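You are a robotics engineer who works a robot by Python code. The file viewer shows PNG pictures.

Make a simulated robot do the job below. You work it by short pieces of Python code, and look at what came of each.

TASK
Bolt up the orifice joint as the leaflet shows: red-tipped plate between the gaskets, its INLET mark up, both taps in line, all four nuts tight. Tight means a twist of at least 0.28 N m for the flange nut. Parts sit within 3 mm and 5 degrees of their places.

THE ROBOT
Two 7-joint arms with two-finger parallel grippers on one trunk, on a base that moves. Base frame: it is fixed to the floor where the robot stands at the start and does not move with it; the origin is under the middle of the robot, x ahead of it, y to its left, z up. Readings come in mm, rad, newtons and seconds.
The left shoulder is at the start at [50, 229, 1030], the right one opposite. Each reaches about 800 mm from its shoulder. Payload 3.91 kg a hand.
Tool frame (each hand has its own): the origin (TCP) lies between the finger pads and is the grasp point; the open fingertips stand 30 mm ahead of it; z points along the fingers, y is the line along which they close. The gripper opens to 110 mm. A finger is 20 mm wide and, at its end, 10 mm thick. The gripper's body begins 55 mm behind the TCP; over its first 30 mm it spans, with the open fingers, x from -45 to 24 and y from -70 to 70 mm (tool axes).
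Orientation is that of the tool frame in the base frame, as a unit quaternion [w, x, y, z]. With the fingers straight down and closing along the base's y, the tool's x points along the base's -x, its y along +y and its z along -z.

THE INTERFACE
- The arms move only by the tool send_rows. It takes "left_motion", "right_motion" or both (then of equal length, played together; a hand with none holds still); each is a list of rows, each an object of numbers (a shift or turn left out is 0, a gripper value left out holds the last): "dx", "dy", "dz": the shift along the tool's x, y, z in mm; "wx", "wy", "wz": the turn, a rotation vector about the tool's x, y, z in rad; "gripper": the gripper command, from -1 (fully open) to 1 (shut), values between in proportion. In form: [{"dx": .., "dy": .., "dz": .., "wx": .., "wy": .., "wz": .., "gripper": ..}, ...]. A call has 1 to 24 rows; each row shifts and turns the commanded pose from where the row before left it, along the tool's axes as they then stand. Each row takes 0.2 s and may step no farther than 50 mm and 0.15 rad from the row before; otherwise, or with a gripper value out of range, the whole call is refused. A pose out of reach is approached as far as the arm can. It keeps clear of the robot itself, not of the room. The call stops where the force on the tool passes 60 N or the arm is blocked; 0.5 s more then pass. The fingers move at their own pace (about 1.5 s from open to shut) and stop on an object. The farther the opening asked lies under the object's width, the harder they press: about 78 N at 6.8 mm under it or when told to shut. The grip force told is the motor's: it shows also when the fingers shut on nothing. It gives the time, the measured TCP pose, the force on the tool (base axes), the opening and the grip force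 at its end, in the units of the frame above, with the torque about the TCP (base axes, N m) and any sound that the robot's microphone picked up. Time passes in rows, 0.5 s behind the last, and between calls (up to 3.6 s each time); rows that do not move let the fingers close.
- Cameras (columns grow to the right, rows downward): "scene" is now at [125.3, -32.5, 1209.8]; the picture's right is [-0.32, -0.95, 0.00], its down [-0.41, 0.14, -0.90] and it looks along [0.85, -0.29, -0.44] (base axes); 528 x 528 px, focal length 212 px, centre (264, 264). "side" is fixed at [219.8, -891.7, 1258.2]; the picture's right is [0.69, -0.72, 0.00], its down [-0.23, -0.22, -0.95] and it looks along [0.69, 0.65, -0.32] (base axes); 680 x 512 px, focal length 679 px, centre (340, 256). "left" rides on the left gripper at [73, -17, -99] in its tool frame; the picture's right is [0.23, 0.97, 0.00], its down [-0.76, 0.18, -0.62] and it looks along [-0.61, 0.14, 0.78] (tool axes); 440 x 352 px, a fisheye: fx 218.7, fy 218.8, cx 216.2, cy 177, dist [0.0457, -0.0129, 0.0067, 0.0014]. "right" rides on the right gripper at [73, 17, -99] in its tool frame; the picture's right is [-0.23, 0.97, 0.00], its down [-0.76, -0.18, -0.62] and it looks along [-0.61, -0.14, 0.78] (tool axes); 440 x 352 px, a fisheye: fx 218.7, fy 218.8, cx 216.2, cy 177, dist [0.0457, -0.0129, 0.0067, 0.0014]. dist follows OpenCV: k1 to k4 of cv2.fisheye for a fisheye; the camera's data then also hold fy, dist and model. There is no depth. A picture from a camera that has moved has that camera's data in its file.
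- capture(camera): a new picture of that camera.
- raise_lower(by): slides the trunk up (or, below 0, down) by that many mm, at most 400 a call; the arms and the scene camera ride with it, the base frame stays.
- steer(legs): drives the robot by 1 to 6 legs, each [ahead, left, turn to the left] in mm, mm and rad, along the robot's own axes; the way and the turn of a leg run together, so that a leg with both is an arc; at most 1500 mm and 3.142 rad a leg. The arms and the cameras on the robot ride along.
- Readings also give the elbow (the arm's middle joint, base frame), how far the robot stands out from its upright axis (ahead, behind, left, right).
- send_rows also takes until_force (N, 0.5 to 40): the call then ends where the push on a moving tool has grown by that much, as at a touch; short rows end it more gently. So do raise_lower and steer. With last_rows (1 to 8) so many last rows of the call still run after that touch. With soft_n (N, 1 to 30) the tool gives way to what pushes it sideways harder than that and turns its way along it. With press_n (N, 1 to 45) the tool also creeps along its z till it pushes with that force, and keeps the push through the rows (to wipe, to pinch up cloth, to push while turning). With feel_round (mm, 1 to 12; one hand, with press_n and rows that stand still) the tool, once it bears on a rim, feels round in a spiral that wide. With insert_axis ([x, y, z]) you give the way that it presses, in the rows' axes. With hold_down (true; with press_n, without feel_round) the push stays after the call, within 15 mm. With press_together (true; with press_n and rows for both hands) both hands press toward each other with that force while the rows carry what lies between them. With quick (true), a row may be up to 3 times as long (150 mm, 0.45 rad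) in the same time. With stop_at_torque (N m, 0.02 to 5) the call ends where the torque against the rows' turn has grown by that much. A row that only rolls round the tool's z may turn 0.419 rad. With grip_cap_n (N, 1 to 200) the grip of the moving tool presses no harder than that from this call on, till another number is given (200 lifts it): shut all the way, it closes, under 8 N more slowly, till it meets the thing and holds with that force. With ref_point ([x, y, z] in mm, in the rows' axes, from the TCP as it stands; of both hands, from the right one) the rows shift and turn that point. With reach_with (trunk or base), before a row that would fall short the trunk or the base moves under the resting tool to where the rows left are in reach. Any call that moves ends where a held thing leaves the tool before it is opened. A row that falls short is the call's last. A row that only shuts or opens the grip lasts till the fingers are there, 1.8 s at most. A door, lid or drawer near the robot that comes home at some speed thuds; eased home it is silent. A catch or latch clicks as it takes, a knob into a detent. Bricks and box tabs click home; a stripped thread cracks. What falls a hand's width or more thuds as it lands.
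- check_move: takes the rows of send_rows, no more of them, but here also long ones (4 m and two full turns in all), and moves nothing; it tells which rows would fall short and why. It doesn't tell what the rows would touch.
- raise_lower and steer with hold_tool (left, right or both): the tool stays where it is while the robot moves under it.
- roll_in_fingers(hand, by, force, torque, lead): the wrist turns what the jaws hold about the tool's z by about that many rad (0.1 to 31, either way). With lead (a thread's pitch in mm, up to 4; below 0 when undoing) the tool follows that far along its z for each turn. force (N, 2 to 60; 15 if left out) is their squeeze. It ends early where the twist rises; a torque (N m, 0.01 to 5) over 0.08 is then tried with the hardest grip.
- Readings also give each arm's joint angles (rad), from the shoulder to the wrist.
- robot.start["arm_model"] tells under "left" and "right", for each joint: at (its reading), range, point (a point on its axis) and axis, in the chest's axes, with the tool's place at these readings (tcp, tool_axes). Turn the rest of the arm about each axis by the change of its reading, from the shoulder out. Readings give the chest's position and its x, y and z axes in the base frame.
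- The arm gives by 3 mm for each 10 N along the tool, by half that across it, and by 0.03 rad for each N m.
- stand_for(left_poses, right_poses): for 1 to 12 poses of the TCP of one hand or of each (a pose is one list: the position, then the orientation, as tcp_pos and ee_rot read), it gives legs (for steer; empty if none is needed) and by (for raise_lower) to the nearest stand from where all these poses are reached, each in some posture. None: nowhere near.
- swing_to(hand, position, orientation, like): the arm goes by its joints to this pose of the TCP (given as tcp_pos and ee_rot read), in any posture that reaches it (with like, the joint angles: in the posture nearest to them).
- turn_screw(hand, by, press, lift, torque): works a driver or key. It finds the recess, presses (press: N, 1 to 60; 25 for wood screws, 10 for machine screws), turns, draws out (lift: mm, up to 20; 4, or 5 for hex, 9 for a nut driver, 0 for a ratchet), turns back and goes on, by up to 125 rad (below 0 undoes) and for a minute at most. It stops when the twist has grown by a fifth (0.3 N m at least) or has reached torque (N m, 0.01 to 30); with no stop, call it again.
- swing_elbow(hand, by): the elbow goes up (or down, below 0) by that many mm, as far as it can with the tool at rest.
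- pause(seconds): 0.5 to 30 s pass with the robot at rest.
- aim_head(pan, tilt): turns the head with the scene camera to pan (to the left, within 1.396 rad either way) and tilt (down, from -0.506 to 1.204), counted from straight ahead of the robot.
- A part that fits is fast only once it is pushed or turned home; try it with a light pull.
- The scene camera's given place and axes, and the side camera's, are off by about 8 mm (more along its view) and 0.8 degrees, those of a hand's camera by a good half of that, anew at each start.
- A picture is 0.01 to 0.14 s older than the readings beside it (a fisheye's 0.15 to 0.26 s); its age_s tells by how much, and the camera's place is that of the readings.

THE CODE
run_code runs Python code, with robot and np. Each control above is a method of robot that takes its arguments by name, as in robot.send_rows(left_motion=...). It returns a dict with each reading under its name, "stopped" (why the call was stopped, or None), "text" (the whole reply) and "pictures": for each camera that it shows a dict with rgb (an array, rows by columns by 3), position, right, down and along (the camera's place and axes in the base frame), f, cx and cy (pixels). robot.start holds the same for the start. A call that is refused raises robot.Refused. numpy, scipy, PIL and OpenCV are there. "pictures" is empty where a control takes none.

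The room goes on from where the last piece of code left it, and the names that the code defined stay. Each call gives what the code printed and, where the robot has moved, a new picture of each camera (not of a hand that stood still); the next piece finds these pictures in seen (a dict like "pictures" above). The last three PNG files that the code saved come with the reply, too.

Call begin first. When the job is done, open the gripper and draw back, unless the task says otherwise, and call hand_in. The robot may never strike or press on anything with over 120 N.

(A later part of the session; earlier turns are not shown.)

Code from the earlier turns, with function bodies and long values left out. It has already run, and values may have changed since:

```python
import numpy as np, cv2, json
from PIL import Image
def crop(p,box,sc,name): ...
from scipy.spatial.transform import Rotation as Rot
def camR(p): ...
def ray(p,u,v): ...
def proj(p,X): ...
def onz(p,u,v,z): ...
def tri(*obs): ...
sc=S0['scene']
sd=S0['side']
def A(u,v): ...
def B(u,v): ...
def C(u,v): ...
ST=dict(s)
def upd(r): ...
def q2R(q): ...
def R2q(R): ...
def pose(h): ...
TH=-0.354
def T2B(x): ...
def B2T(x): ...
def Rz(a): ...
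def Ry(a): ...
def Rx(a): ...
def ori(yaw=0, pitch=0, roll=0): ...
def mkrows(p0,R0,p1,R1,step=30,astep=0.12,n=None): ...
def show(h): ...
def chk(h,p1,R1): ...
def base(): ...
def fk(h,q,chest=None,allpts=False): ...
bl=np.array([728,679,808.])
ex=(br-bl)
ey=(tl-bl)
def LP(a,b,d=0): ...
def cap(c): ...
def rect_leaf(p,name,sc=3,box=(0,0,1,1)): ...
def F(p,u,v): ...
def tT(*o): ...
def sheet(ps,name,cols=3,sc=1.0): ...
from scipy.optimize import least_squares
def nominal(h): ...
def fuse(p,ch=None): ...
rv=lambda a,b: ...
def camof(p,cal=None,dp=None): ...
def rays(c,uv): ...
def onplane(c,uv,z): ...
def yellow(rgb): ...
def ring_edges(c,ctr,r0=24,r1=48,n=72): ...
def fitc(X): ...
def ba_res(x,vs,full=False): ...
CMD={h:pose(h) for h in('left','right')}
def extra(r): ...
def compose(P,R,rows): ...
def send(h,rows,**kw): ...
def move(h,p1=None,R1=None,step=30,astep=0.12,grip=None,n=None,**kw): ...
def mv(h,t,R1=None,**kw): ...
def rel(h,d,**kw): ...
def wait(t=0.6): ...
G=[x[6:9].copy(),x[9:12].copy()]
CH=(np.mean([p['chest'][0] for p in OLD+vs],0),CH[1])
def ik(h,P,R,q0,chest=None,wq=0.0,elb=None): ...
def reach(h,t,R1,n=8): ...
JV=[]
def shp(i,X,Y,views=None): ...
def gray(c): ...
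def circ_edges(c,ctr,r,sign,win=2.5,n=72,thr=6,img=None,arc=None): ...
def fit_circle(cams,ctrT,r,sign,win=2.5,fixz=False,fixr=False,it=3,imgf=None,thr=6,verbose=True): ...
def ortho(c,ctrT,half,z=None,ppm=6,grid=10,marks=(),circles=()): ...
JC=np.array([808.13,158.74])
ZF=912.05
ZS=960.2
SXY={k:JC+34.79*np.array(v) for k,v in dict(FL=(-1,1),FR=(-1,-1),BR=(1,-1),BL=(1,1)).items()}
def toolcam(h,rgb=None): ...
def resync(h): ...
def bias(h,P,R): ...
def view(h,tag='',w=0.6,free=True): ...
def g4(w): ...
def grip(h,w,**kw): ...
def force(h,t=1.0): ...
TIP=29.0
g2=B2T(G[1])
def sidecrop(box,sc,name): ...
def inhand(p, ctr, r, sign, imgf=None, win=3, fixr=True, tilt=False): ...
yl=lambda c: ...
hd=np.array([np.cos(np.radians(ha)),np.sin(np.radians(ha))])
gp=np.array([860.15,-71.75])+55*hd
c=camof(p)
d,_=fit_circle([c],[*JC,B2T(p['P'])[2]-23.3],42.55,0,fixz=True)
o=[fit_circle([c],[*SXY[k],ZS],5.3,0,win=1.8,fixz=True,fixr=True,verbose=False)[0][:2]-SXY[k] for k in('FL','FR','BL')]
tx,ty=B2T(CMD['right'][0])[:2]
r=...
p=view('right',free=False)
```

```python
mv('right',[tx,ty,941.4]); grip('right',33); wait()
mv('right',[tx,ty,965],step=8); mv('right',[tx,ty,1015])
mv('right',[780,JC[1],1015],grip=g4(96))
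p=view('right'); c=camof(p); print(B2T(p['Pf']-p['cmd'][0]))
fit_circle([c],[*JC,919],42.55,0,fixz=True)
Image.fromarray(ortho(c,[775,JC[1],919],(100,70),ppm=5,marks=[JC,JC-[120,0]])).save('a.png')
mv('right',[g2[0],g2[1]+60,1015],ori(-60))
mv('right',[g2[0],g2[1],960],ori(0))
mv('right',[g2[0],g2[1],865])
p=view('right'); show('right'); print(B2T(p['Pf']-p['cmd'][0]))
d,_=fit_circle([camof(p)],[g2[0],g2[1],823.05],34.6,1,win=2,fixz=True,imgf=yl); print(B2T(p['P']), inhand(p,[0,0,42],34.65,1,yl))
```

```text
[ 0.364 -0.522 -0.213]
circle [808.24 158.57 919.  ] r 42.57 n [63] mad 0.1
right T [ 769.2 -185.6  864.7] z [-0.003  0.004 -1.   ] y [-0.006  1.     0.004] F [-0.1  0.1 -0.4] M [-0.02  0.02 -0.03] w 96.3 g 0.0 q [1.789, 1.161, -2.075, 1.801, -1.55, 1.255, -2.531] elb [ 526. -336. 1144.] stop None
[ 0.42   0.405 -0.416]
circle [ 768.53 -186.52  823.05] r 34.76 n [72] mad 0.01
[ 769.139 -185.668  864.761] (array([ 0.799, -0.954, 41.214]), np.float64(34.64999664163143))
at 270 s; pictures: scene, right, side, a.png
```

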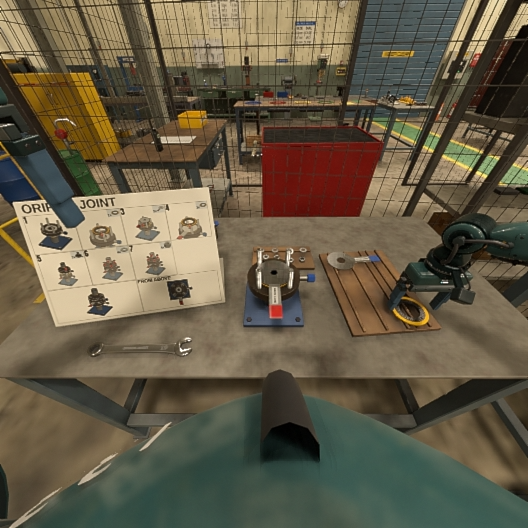

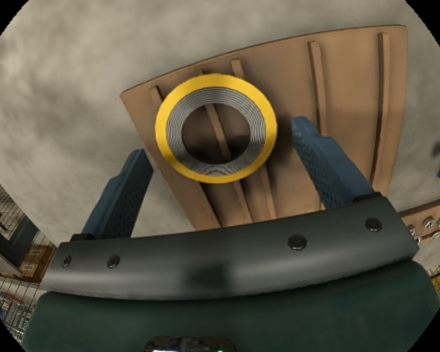

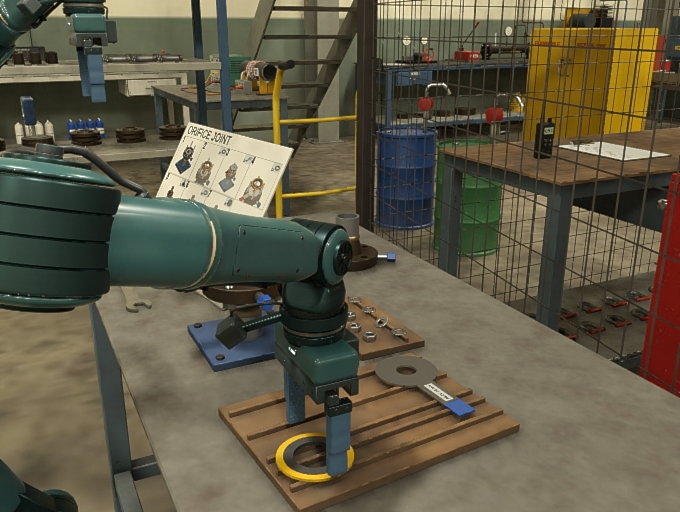

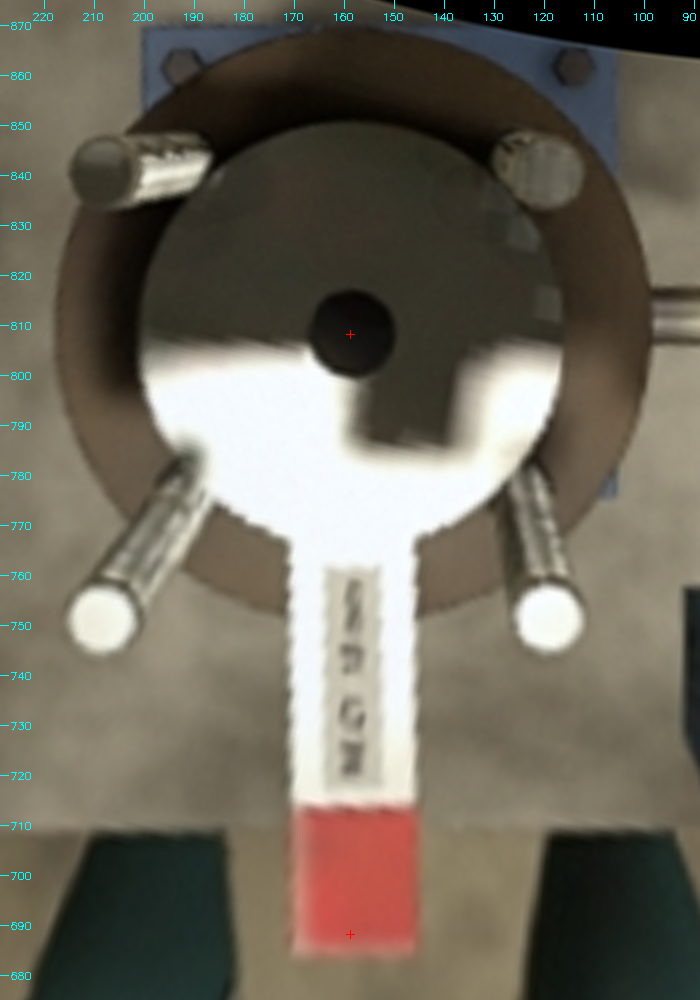

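```python
rel('right',[-0.6,-0.8,-(41.2-24.7)],step=5,until_force=4)
p=view('right'); print(inhand(p,[0,0,24],34.65,1,yl))
grip('right',0,grip_cap_n=20); wait(); show('right')
rel('right',[0,0,30],step=10)
p=view('right'); ih,_=inhand(p,[0,0,24],34.65,1,yl); print(ih); show('right')
if ST['right_width']>80:
    mv('right',[g2[0],g2[1],1015])
    mv('right',[JC[0]+ih[0],JC[1]-ih[1],1015],step=25)
    mv('right',[JC[0]+ih[0],JC[1]-ih[1],992],step=8)
    p=view('right'); ih,_=inhand(p,[0,0,24],34.65,1,yl); print(ih); show('right'); print(B2T(p['Pf']-p['cmd'][0]))
    c=camof(p)
    d,_=fit_circle([c],[*JC,B2T(p['P'])[2]-ih[2]],34.65,1,fixz=True,imgf=yl)
    o=[fit_circle([c],[*SXY[k],ZS],5.3,0,win=1.8,fixz=True,fixr=True,verbose=False)[0][:2]-SXY[k] for k in('FL','FR')]; print(o, d[:2]-JC-np.mean(o,0))
    Image.fromarray(ortho(c,[*JC,ZS],60,ppm=8,circles=[(*s_,6) for s_ in SXY.values()])).save('a.png')
```

```text
(array([-0.308,  0.142, 25.042]), np.float64(34.649996823642944))
right T [ 768.6 -186.4  848.3] z [-0.003  0.004 -1.   ] y [-0.006  1.     0.004] F [-0.8 -0.3 -1.3] M [-0.02 -0.01  0.02] w 84.0 g 18.7 q [1.754, 1.154, -2.082, 1.791, -1.569, 1.218, -2.529] elb [ 528. -334. 1143.] stop None
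[-0.212  0.046 25.267]
right T [ 769.4 -185.9  878. ] z [-0.003  0.004 -1.   ] y [-0.006  1.     0.004] F [-0.2  0.6 -0.9] M [ 0.01  0.01 -0.01] w 84.0 g 18.2 q [1.806, 1.176, -2.047, 1.812, -1.541, 1.297, -2.534] elb [ 519. -340. 1147.] stop None
[-0.215  0.034 25.242]
right T [808.9 158.4 992. ] z [-0.003  0.004 -1.   ] y [-0.006  1.     0.004] F [ 0.2  0.2 -1.1] M [ 0.01 -0.02 -0.01] w 84.0 g 18.9 q [1.878, 0.236, -1.815, 1.482, -1.253, 1.433, -1.958] elb [ 681. -113. 1215.] stop None
[0.911 0.101 0.094]
circle [808.61 158.91 966.81] r 34.63 n [72] mad 0.01
[array([0.215, 0.08 ]), array([-0.087, -0.596])] [0.42  0.432]
at 281 s; pictures: scene, right, side, a.png
```

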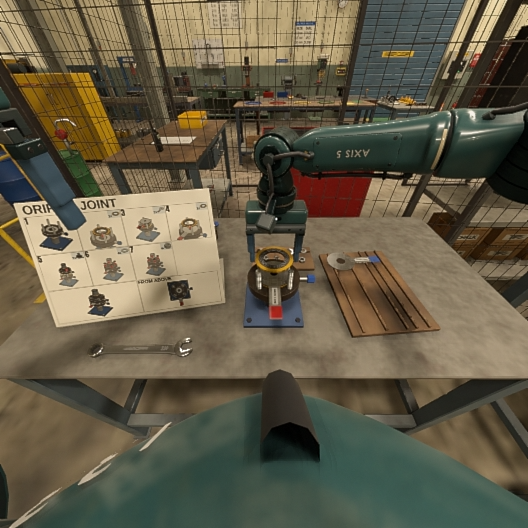

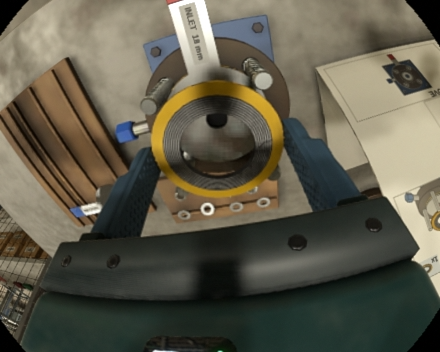

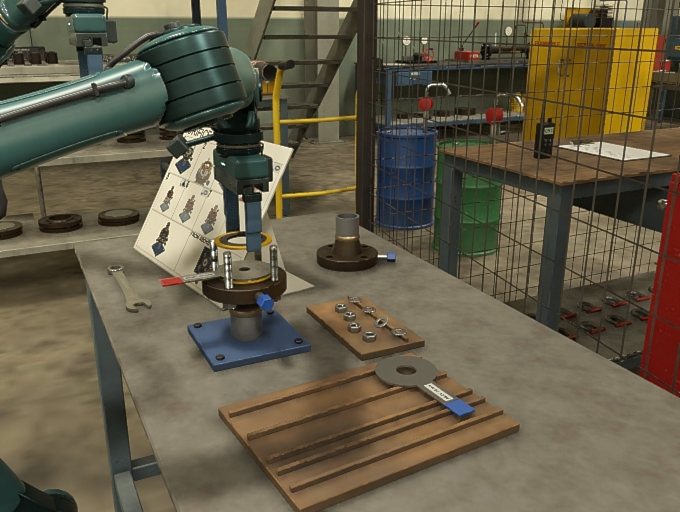

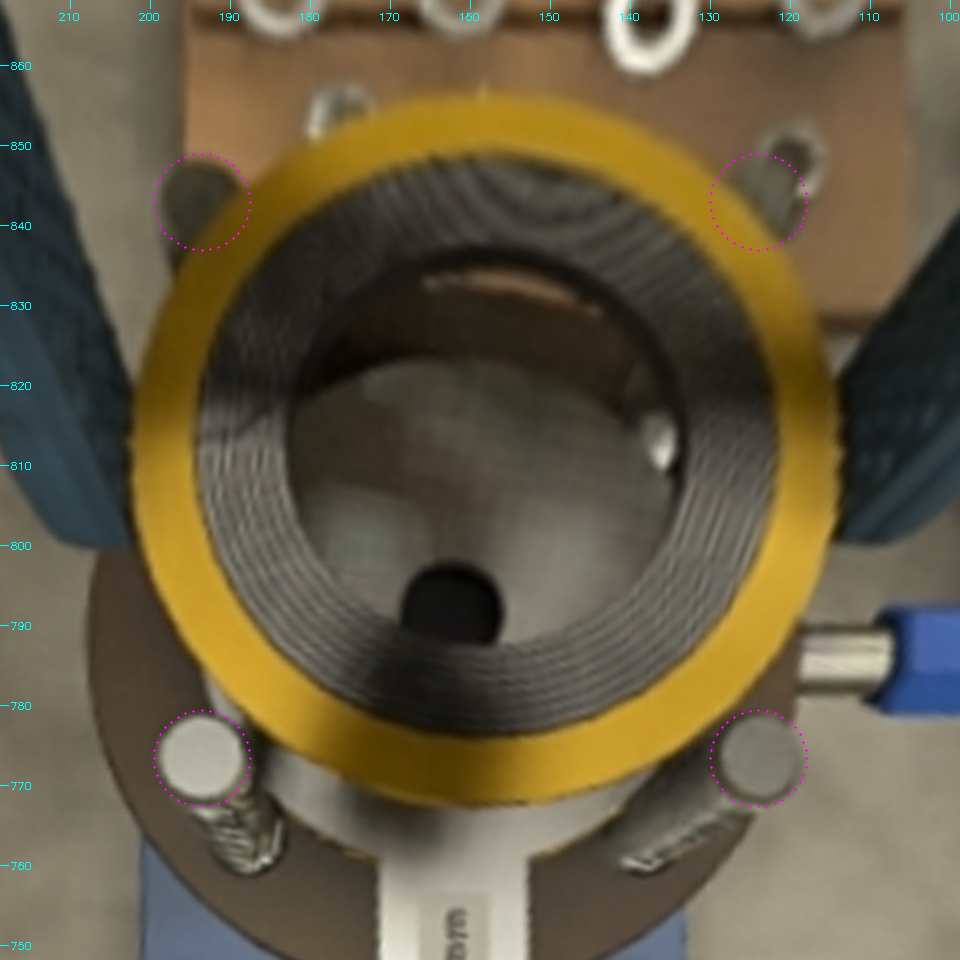

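```python
tx,ty=B2T(CMD['right'][0])[:2]+[-0.4,-0.35]
r=mv('right',[tx,ty,978],step=1.5,until_force=2.5); show('right')
if not r['stopped']:
    r=mv('right',[tx,ty,952],step=3,until_force=2.5); show('right')
p=view('right'); print(inhand(p,[0,0,25],34.65,1,yl))
if not r['stopped']:
    for z in np.arange(950,944,-0.6):
        mv('right',[tx,ty,z]); f=force('right'); print(round(z,1),f.round(2),B2T(ST['right_wrist_torque']).round(2))
        if f[2]>0.8: break
p=view('right',free=False); print(inhand(p,[0,0,25],34.65,1,yl))
sidecrop((180,210,320,330),6,'b.png')
```

```text
right T [809.1 158.7 978.2] z [-0.003  0.004 -1.   ] y [-0.006  1.     0.004] F [-0.   0.3 -0.6] M [-0.    0.01  0.02] w 84.0 g 18.8 q [1.855, 0.236, -1.829, 1.492, -1.274, 1.408, -1.95] elb [ 681. -113. 1213.] stop None
right T [808.5 158.8 952.6] z [-0.003  0.004 -1.   ] y [-0.006  1.     0.004] F [-0.1 -0.9 -1.4] M [-0.02 -0.04 -0.01] w 84.0 g 19.0 q [1.813, 0.234, -1.852, 1.499, -1.312, 1.368, -1.941] elb [ 689. -109. 1198.] stop None
(array([-0.232,  0.029, 25.329]), np.float64(34.64999503005257))
950.0 [-0.02  0.18 -0.29] [-0.02 -0.02 -0.01]
949.4 [-0.24 -0.18 -0.59] [-0.03 -0.    0.02]
948.8 [-0.11  0.03 -0.46] [ 0.01 -0.02 -0.03]
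948.2 [-0.62  0.59  2.52] [ 0.    0.02 -0.02]
(array([-0.215,  0.053, 25.268]), np.float64(34.649995639476195))
at 292 s; pictures: scene, right, side, b.png
```

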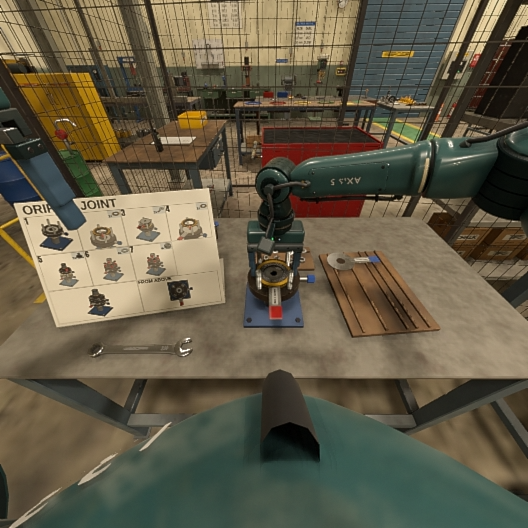

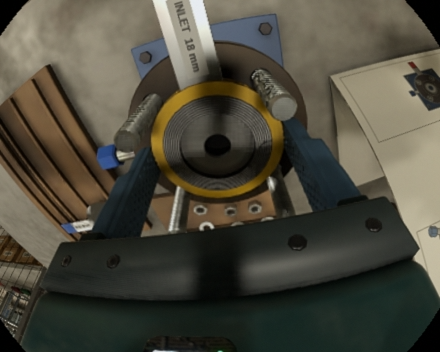

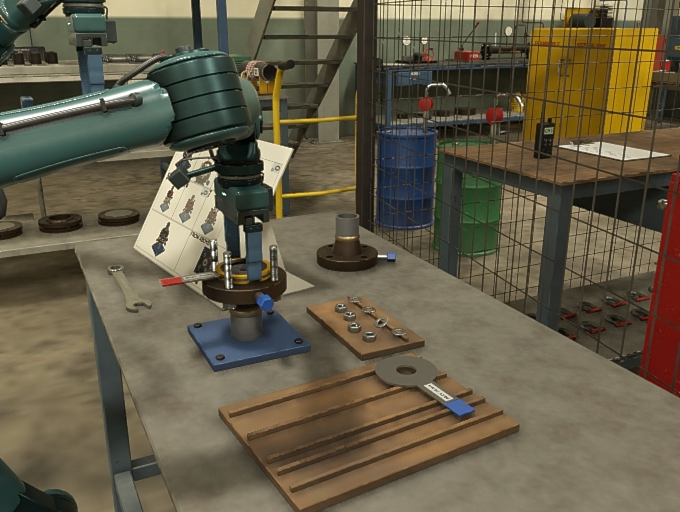

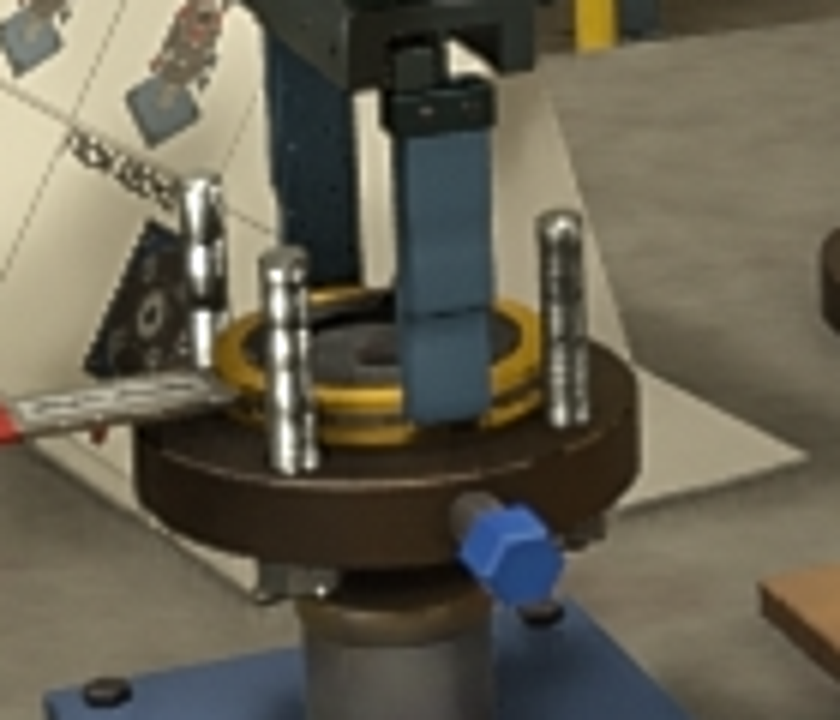

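```python
mv('right',[tx,ty,948.8]); grip('right',95); wait()
mv('right',[tx,ty,1015],step=15)
p=view('right'); c=camof(p)
fit_circle([c],[*JC,923.2],34.65,1,fixr=True,imgf=yl)
sidecrop((150,210,320,330),6,'b.png')
FV=[]
for (u,v,z,yaw,pit,rol) in [(950,100,960,0,20,0),(1000,150,990,45,30,0)]:
    mv('right',[B2T(CMD['right'][0])[0],B2T(CMD['right'][0])[1],1015],grip=-1)
    if not reach('right',[u,v,1015],ori(yaw,pit,rol)): continue
    mv('right',[u,v,1015],ori(yaw,pit,rol)); mv('right',[u,v,z])
    if ST['stopped']: break
    p=view('right','fl'); FV.append(p); show('right')
sheet([np.asarray(p['rgb'])[:240] for p in FV],'a.png',1,3)
```

```text
circle [807.95 158.64 923.72] r 34.65 n [72] mad 0.1
right T [949.9  98.6 961.4] z [ 0.344  0.    -0.939] y [-0.003  1.    -0.001] F [ 0.1  0.1 -0.1] M [-0.01 -0.04  0.03] w 110.1 g 0.1 q [1.792, 0.262, -1.916, 1.222, -1.559, 1.175, -2.164] elb [ 688. -118. 1190.] stop None
  check: right hand would fall short: row 7, 8 (row 7: joint 7 at its end (1 is at the shoulder); short by 3.0 mm and 0.035 rad; another posture of the arm reaches the last pose; with reach_with the robot looks for a place from which the rows are in reach)
at 300 s; pictures: scene, right, side, b.png, a.png
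```

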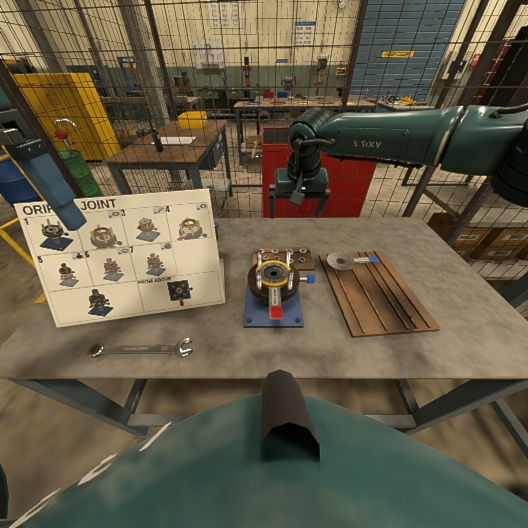

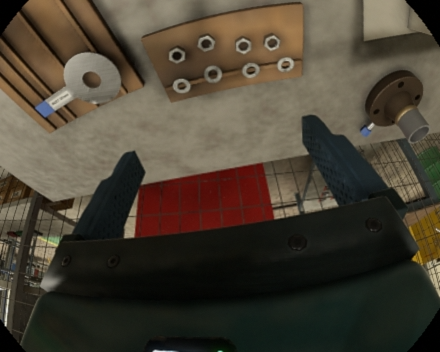

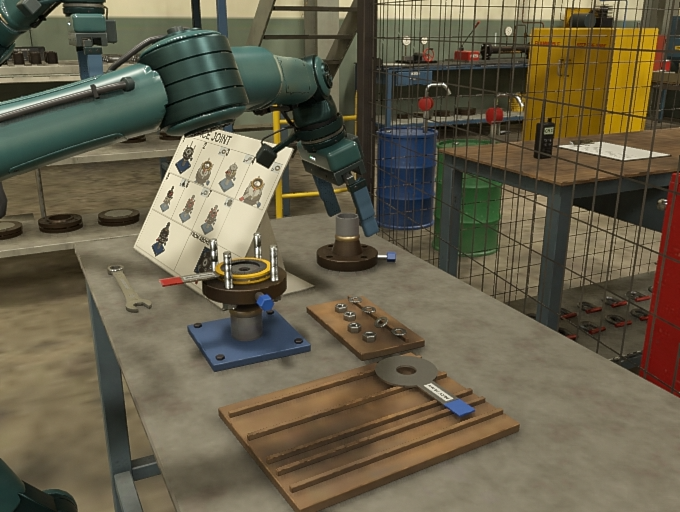

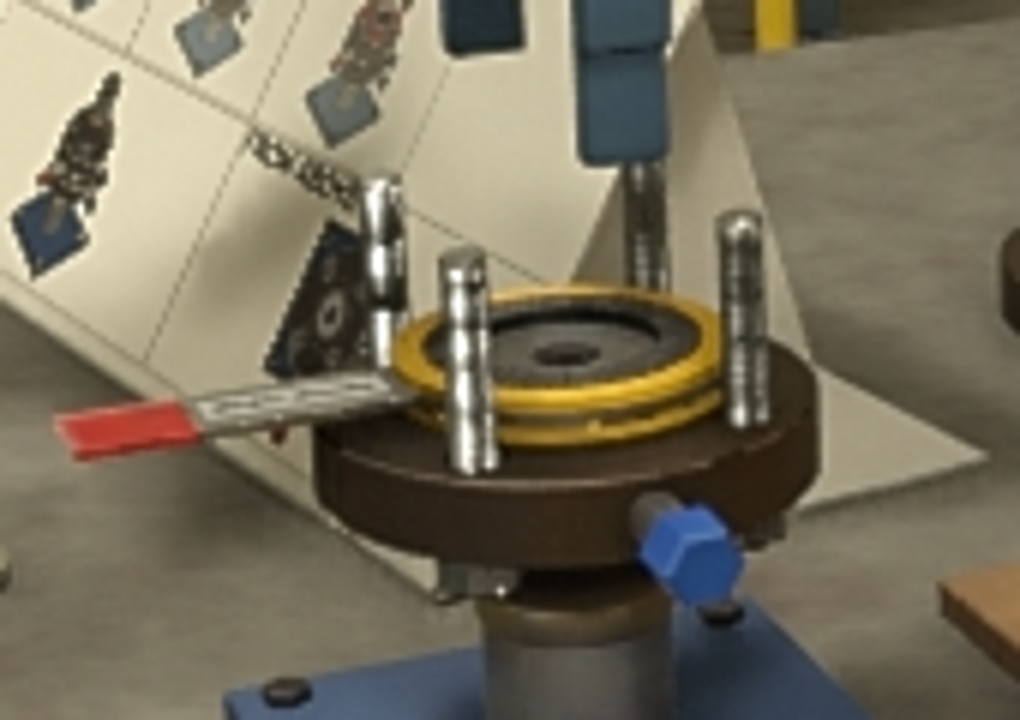

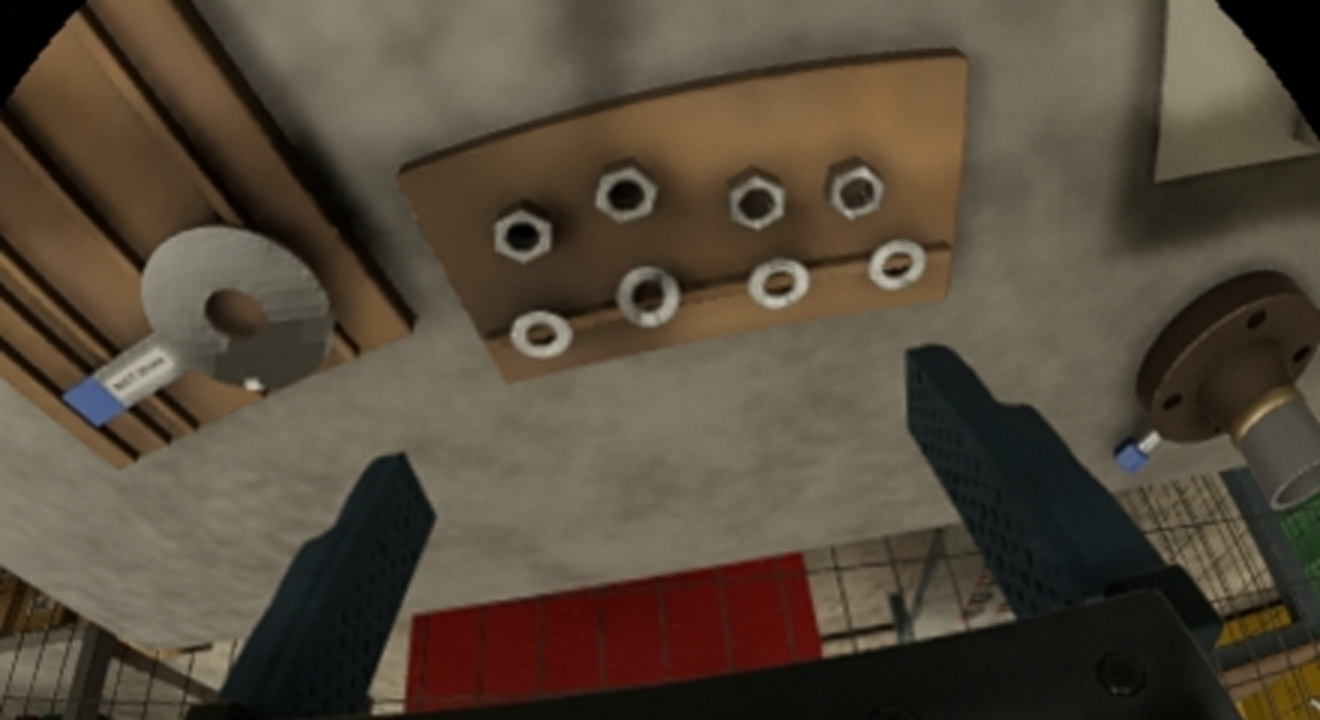

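```python
def A2(X,Y): return np.array([90+(X+.5)/3.5-.5,100+(Y+.5)/3.5-.5])
def B2(X,Y): return np.array([200+(X+.5)/3.5-.5,270+(Y+.5)/3.5-.5])
cF=camof(FV[0])
def Fp(X,Y): return np.array([(X+.5)/3-.5,(Y+.5)/3-.5])
def sidecam(x,rgb=None):
    c=dict(sd); Rw=Rot.from_rotvec(x[3:6]/1000).as_matrix()@camR(sd)
    c.update(position=sd['position']+x[:3],right=Rw[:,0],down=Rw[:,1],along=Rw[:,2])
    if rgb is not None: c['rgb']=rgb
    return c
pts=[([*SXY['FL'],ZS],A2(431,489)),([*SXY['FR'],ZS],A2(481,535)),([*SXY['BL'],ZS],A2(584,470)),([*SXY['BR'],ZS],A2(641,512)),([*JC,ZF],A2(541,608)),([860.4,-71.7,822],B2(502,417)),(B2T(G[0]),B2(257,490)),(B2T(G[1]),B2(402,651))]
def f(x): return np.r_[np.concatenate([proj(sidecam(x),T2B(P))-uv for P,uv in pts])/0.5,x[:3]/8,x[3:]/14]
so=least_squares(f,np.zeros(6)); SX=so.x; print(SX,so.fun.round(1))
# refine on circle edges
circs=[(B2T(G[0]),34.65,1,yl),(B2T(G[1]),34.65,1,yl),(np.r_[JC,ZF],36.35,-1,gray),(np.r_[JC,ZF],19.93,1,gray),(np.array([860.4,-71.7,822]),8.8,1,gray)]
for it in range(2):
    c=sidecam(SX); E=[circ_edges(c,T2B(P),r_,sg_,3.5,img=fn(c),thr=3) for P,r_,sg_,fn in circs]
    def f2(x):
        c=sidecam(x); return np.r_[f(x),np.concatenate([(np.linalg.norm(onplane(c,uv,P[2])[:,:2]-T2B(P)[:2],axis=1)-r_)/1.2 for uv,(P,r_,_,_) in zip(E,circs)])]
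    so=least_squares(f2,SX,loss='soft_l1'); SX=so.x
print(SX,so.fun[:22].round(1))
cS=sidecam(SX)
def t2(*o): 
    X,e=tri(*[(c,uv[0],uv[1]) for c,uv in o]); return B2T(X).round(1),e
print('tap',t2((cS,A2(1055,549)),(cF,Fp(1130,455))))
print('pipe top',t2((cS,A2(902,406)),(cF,Fp(1303,485))))
print('leaflet foot',t2((cS,A2(786,651)),(cF,Fp(1156,182))))
for n,a,b in [('n1',(493,124),(856,190)),('n2',(523,153),(758,201)),('n3',(540,193),(626,194)),('n4',(593,225),(523,235)),('w1',(543,103),(897,265)),('w2',(591,139),(779,283)),('w3',(634,183),(649,297)),('w4',(696,216),(541,334))]: print(n,t2((cS,B2(*a)),(cF,Fp(*b))))
cj=camof(JV[0]); 
print('leaflet br',t2((camof(JV[0]),shp(0,543,135)[1:]),(camof(JV[4]),shp(4,153,1173)[1:])))
print('leaflet tr',t2((cS,A2(712,170)),(sc,C(508,82)[1:])))
crop(sd,(260,190,420,300),7,'a.png')
Image.fromarray(ortho(cF,[1100,420,820],(130,130),ppm=4)).save('b.png')
```

```text
[ 1.388 -0.602  6.552 -4.003  0.75   0.616] [-0.1  0.1 -0.9  0.5  0.8 -0.8  0.5  0.4 -0.7  0.   0.6  0.8 -0.3 -0.2  0.1 -0.7  0.2 -0.1  0.8 -0.3  0.1  0. ]
[-1.879 -3.399  7.845 -3.951  0.585 -0.111] [ 0.4  0.3 -0.5  0.5  0.8 -0.6  0.4  0.5 -0.6 -0.1 -0.1 -0.6 -0.1 -1.9 -0.1 -3.2 -0.2 -0.4  1.  -0.3  0.  -0. ]
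tap (array([1195.2,  379.6,  813.2]), [0.2, 0.2])
pipe top (array([1113.3,  418.7,  900.8]), [0.0, 0.0])
leaflet foot (array([997.1, 325.2, 801.7]), [0.0, 0.0])
n1 (array([978.5, 176.5, 821.9]), [0.5, 0.5])
n2 (array([977.2, 141.7, 821. ]), [0.2, 0.2])
n3 (array([963.8,  98.3, 821.2]), [0.1, 0.1])
n4 (array([969.8,  59.7, 820.6]), [0.1, 0.1])
w1 (array([1015.1,  193.9,  820.2]), [0.3, 0.3])
w2 (array([1016. ,  146.4,  819.1]), [0.1, 0.1])
w3 (array([1011.2,   96. ,  818. ]), [0.4, 0.4])
w4 (array([1016.4,   50.4,  819.4]), [0.0, 0.0])
leaflet br (array([807.5, 290.5, 802.2]), [1.2, 1.2])
leaflet tr (array([ 949. ,  299.1, 1066.3]), [1.9, 1.9])
at 300 s; pictures: a.png, b.png
```

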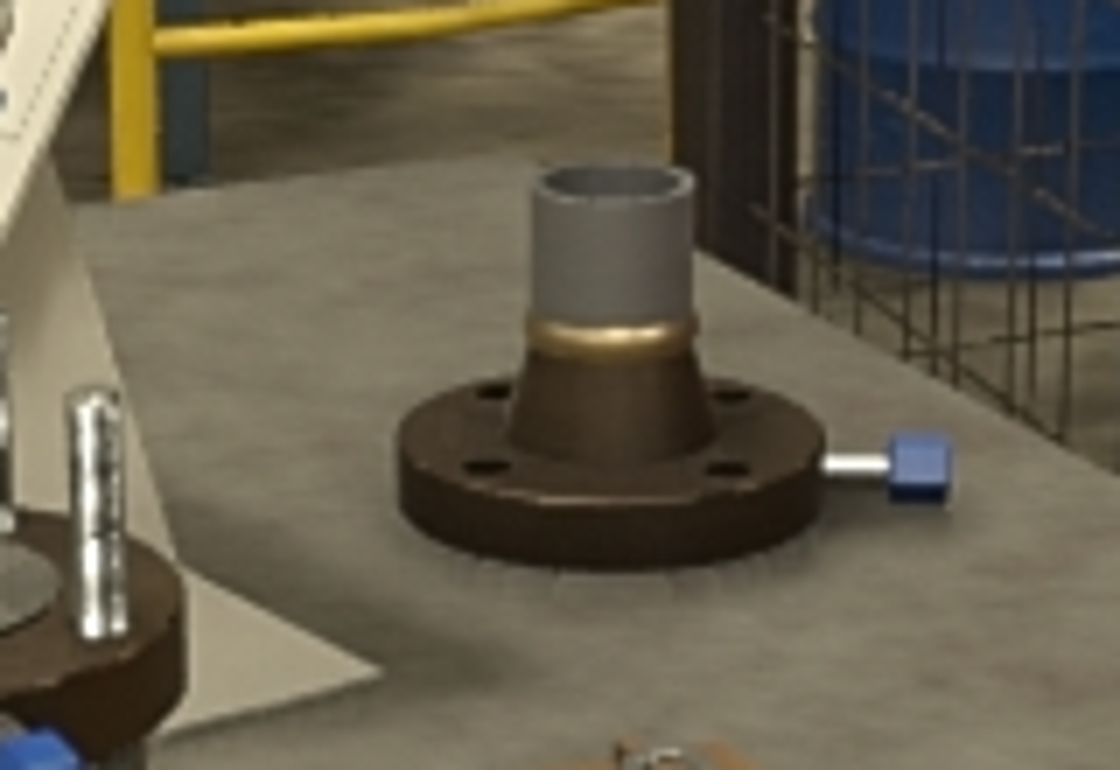

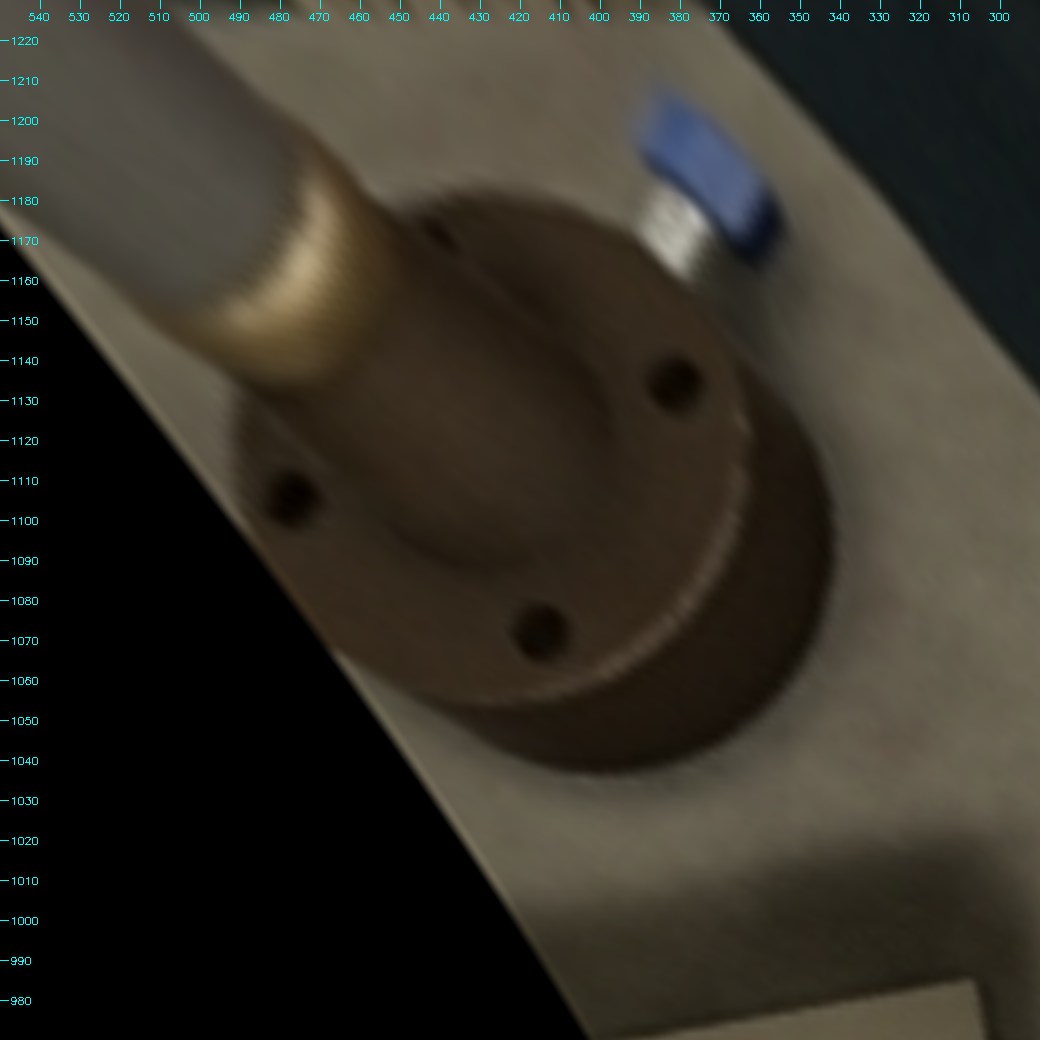

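```python
mv('right',[760,-60,1080],ori(0,0))
UF=np.array([1114.,419.])
def P7(t,R): return T2B(t).tolist()+R2q(R)
for nm,ps in dict(fl=[P7([*UF,892],ori(-26)),P7([*UF,1000],ori(-26))],wash=[P7([1016,194,845],ori(0)),P7([1016,50,845],ori(0)),P7([*JC,1000],ori(0))]).items():
    for h in('right','left'):
        r=robot.stand_for(**{h+'_poses':ps}); print(nm,h,r['text'])
def chest_at(u,v,hdg,z): return (np.r_[T2B([u,v,0])[:2],z],Rz(TH+np.radians(hdg)))
for hdg,v0 in[(45,480),(60,440),(70,420),(90,350)]:
    ch=chest_at(337,v0,hdg,1280)
    q,e1,e2,el=ik('right',T2B([*UF,892]),ori(-26),np.array([2.4,1.0,-2.4,0.6,-1,1.0,-1.8]),ch)
    print(hdg,q,e1,e2,el,B2T(fk('right',q,ch,True)[2][1]))
```

```text
fl right legs: [[675.0, 975.0, 0.0]]
by: 0.0
fl left legs: None
by: None
wash right legs: [[-75.0, 0.0, 0.0], [0.0, 0.0, 1.047]]
by: -100.0
wash left legs: [[-75.0, -75.0, 0.0], [0.0, 0.0, -1.047]]
by: -100.0
45 [ 1.221  0.673 -2.443  0.131 -0.497  1.172 -2.541] 2.6 11.7 [ 827.  386. 1180.] [ 534.283  353.428 1280.   ]
60 [ 1.402  1.134 -2.42   0.66  -0.713  0.962 -2.367] 0.0 0.0 [ 868.  351. 1241.] [ 560.32   368.801 1280.   ]
70 [ 1.48   1.358 -2.546  0.771 -0.67   0.899 -2.377] 0.0 0.0 [ 877.  356. 1256.] [ 569.291  388.662 1280.   ]
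90 [ 1.145  1.603 -2.546  0.743 -0.226  0.854 -2.565] 0.0 0.0 [ 876.  394. 1264.] [ 566.  400. 1280.]
at 303 s; pictures: scene, right, side
```

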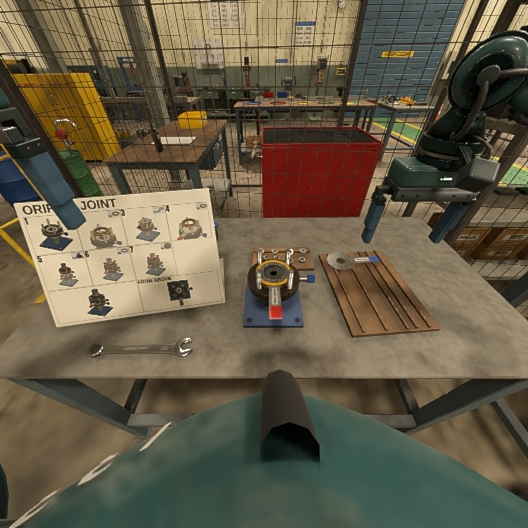

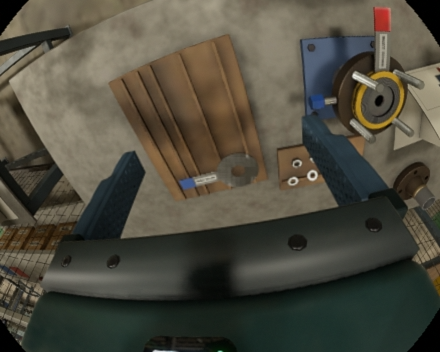

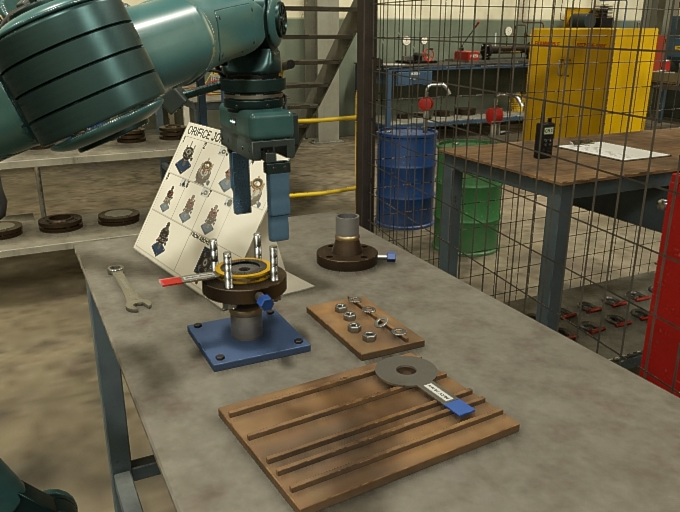

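```python
def drive_to(u,v,hdg=None):
    c=B2T(ST['chest position']); a=np.array(ST['chest axes']); h0=np.arctan2(a[0][1],a[0][0])-TH
    d=Rz(-h0)@np.array([u-c[0],v-c[1],0]); legs=[]
    if np.hypot(d[0],d[1])>1: legs.append([float(d[0]),float(d[1]),0.])
    if hdg is not None and abs(np.radians(hdg)-h0)>0.003: legs.append([0.,0.,float(np.radians(hdg)-h0)])
    r=upd(robot.steer(legs=legs)); extra(r); base(); return r
def newstand():
    global CH
    wait(); CH=(np.array(ST['chest position']),np.array(ST['chest axes']).T)
    for h in('left','right'): resync(h)
r=upd(robot.raise_lower(by=148)); extra(r); base()
drive_to(250,171,62)
drive_to(250,450)
r=upd(robot.aim_head(pan=-1.0,tilt=0.7)); extra(r)
newstand(); show('left'); show('right')
```

```text
chest T [ 338.7  171.3 1277.5] heading rel 0.06 axes [[0.9384, -0.3457, -0.0002], [0.3457, 0.9384, 0.0], [0.0002, -0.0001, 1.0]] out [470.0, 295.0, 560.0, 527.0] trunk [-497.0, 6.0] xyh [372.8, 43.3, -0.358]
chest T [ 247.7  170.1 1279.1] heading rel 62.07 axes [[0.7456, 0.6664, 0.0], [-0.6664, 0.7456, -0.0002], [-0.0001, 0.0001, 1.0]] out [470.0, 295.0, 561.0, 527.0] trunk [-499.0, 4.0] xyh [291.3, 74.9, 0.733]
chest T [ 249.2  451.8 1278.5] heading rel 62.06 axes [[0.7457, 0.6663, -0.0005], [-0.6663, 0.7457, -0.0004], [0.0001, 0.0006, 1.0]] out [471.0, 295.0, 561.0, 527.0] trunk [-499.0, 4.0] xyh [388.4, 330.5, 0.732]
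left T [ 152.8  862.4 1328.8] z [ 0.     0.003 -1.   ] y [-0.884  0.468  0.001] F [-1.3 -0.4  0.3] M [-0.02  0.03 -0.01] w 109.9 g 0.0 q [2.295, 1.112, -1.569, 2.004, -0.969, 2.002, -2.112] elb [-110.  829. 1380.] stop None
right T [ 652.2  715.6 1227.4] z [-0.003  0.    -1.   ] y [-0.881  0.473  0.003] F [-1.1 -0.3  0.2] M [-0.03 -0.03  0.01] w 110.1 g 0.0 q [2.138, 0.897, -1.838, 1.855, -1.187, 1.651, -2.211] elb [ 762.  438. 1387.] stop None
at 313 s; pictures: scene, right, left, side
```

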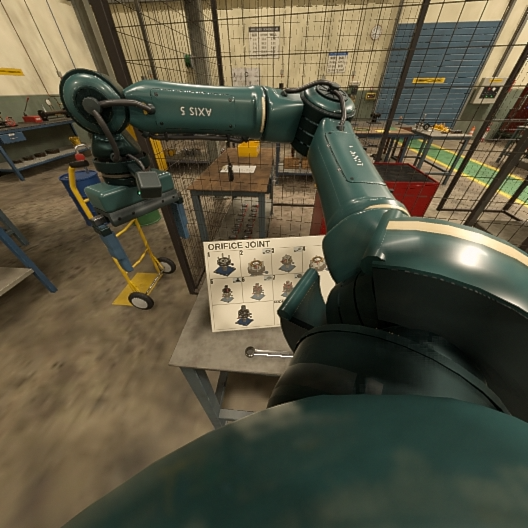

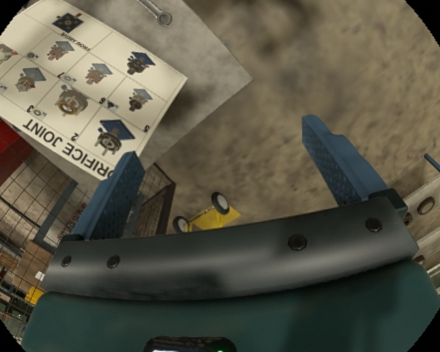

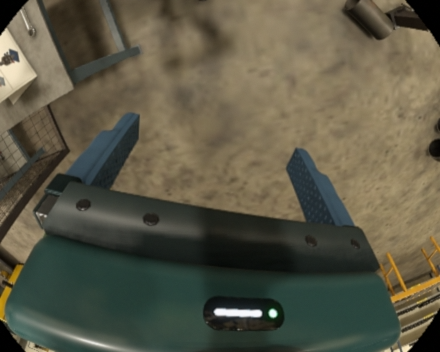

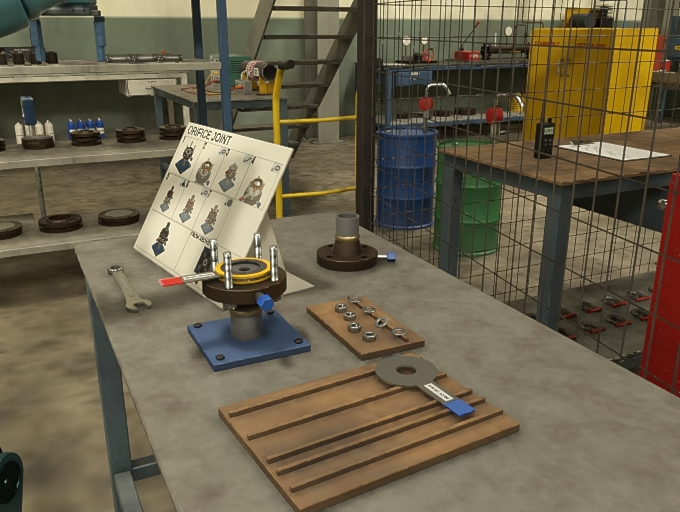

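```python
drive_to(332,450); newstand(); show('right')
reach('right',[1000,450,1200],ori(-10))
reach('right',[*UF,1120],ori(-26))
reach('right',[*UF,892],ori(-26))
print(ik('right',T2B([*UF,892]),ori(-26),np.array([1.5,1.1,-2.4,0.6,-0.7,1.0,-2.3])))
```

```text
chest T [ 331.7  449.7 1278.1] heading rel 62.06 axes [[0.7458, 0.6662, -0.0001], [-0.6662, 0.7458, 0.0002], [0.0003, -0.0001, 1.0]] out [470.0, 295.0, 560.0, 527.0] trunk [-499.0, 4.0] xyh [468.7, 306.1, 0.728]
right T [ 734.3  713.5 1227.1] z [-0.003  0.    -1.   ] y [-0.881  0.473  0.003] F [ 0.1 -0.7  0. ] M [-0.01  0.02  0.02] w 110.1 g 0.0 q [2.138, 0.897, -1.838, 1.855, -1.187, 1.651, -2.211] elb [ 844.  436. 1388.] stop None
(array([ 1.385,  1.194, -2.42 ,  0.649, -0.685,  0.966, -2.41 ]), 0.0, 0.0, array([ 865.,  361., 1240.]))
at 315 s; pictures: scene, right, left, side
```

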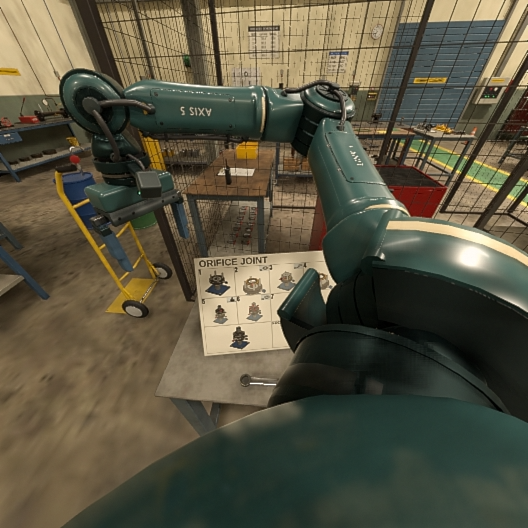

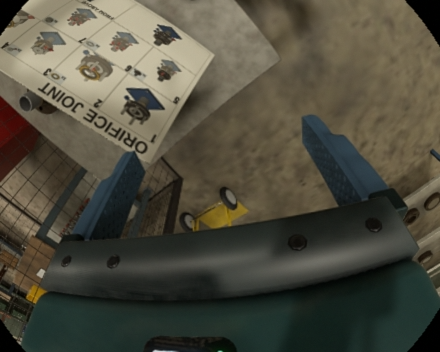

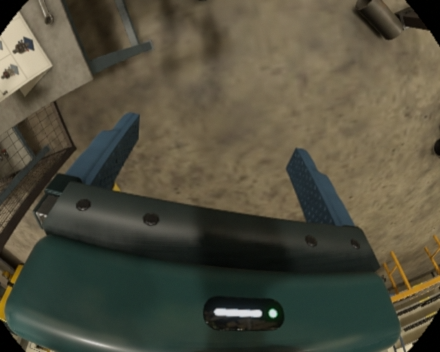

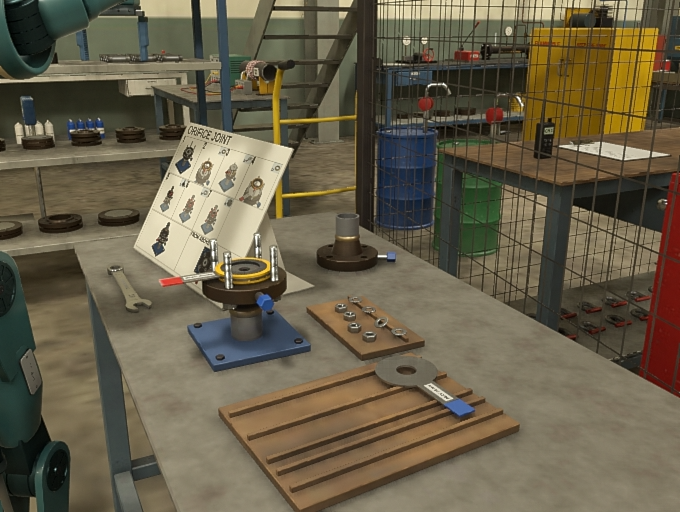

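```python
def leaf_clear(h):
    P,R,pts=fk(h,ST[h+'_joint angles'],None,True); pts=B2T(pts); P=B2T(P)
    a,b=np.meshgrid(np.linspace(0,1,40),np.linspace(0,1,30)); Lp=(bl+a[...,None]*ex+b[...,None]*ey).reshape(-1,3)
    out=[]
    for s0,s1 in[(pts[1],pts[3]),(pts[3],pts[5]),(pts[5],P)]:
        S=s0+np.linspace(0,1,30)[:,None]*(s1-s0); out.append(round(float(np.linalg.norm(S[:,None]-Lp[None],axis=2).min())))
    print('  leaflet distance of upper arm, forearm, hand axes:',out)
mv('right',[1000,450,1200],ori(-10)); show('right'); leaf_clear('right')
mv('right',[*UF,1150],ori(-26)); show('right'); leaf_clear('right')
mv('right',[*UF,1020]); show('right'); leaf_clear('right')
UV=[view('right','uf')]; print(B2T(UV[-1]['Pf']-UV[-1]['cmd'][0]))
mv('right',[*UF,960]); show('right'); leaf_clear('right')
UV.append(view('right','uf')); print(B2T(UV[-1]['Pf']-UV[-1]['cmd'][0]))
sheet([ortho(camof(p),[*UF,824],100,ppm=3.3) for p in UV],'a.png',2)
```

```text
right T [1000.7  450.3 1202.3] z [-0.003  0.006 -1.   ] y [0.171 0.985 0.005] F [ 0.4  0.4 -0.3] M [-0.03  0.01 -0.03] w 110.1 g 0.1 q [2.189, 1.665, -1.754, 1.557, -1.634, 1.998, -2.002] elb [ 831.  236. 1267.] stop None
  leaflet distance of upper arm, forearm, hand axes: [243, 241, 157]
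right T [1114.2  419.  1151. ] z [ 0.002  0.002 -1.   ] y [0.438 0.899 0.003] F [0.9 0.  0.3] M [-0.03 -0.04  0.01] w 110.1 g 0.1 q [2.007, 1.475, -1.824, 0.948, -1.644, 1.74, -2.145] elb [ 846.  281. 1294.] stop None
  leaflet distance of upper arm, forearm, hand axes: [247, 240, 203]
right T [1115.3  419.9 1020.9] z [ 0.006 -0.    -1.   ] y [0.436 0.9   0.002] F [ 0.6 -0.4  0.4] M [ 0.03 -0.03  0.01] w 110.1 g 0.1 q [1.672, 1.473, -1.951, 0.948, -1.4, 1.346, -2.152] elb [ 851.  286. 1273.] stop None
  leaflet distance of upper arm, forearm, hand axes: [230, 182, 185]
[0.157 1.04  0.851]
right T [1114.5  418.6  959.7] z [ 0.004 -0.    -1.   ] y [0.434 0.901 0.002] F [ 0.4  0.8 -1.3] M [-0.02 -0.02  0.  ] w 110.1 g 0.0 q [1.457, 1.384, -2.004, 0.843, -1.206, 1.154, -2.22] elb [ 857.  312. 1262.] stop None
  leaflet distance of upper arm, forearm, hand axes: [216, 150, 185]
[ 0.886  0.221 -0.142]
at 324 s; pictures: scene, right, side, a.png
```

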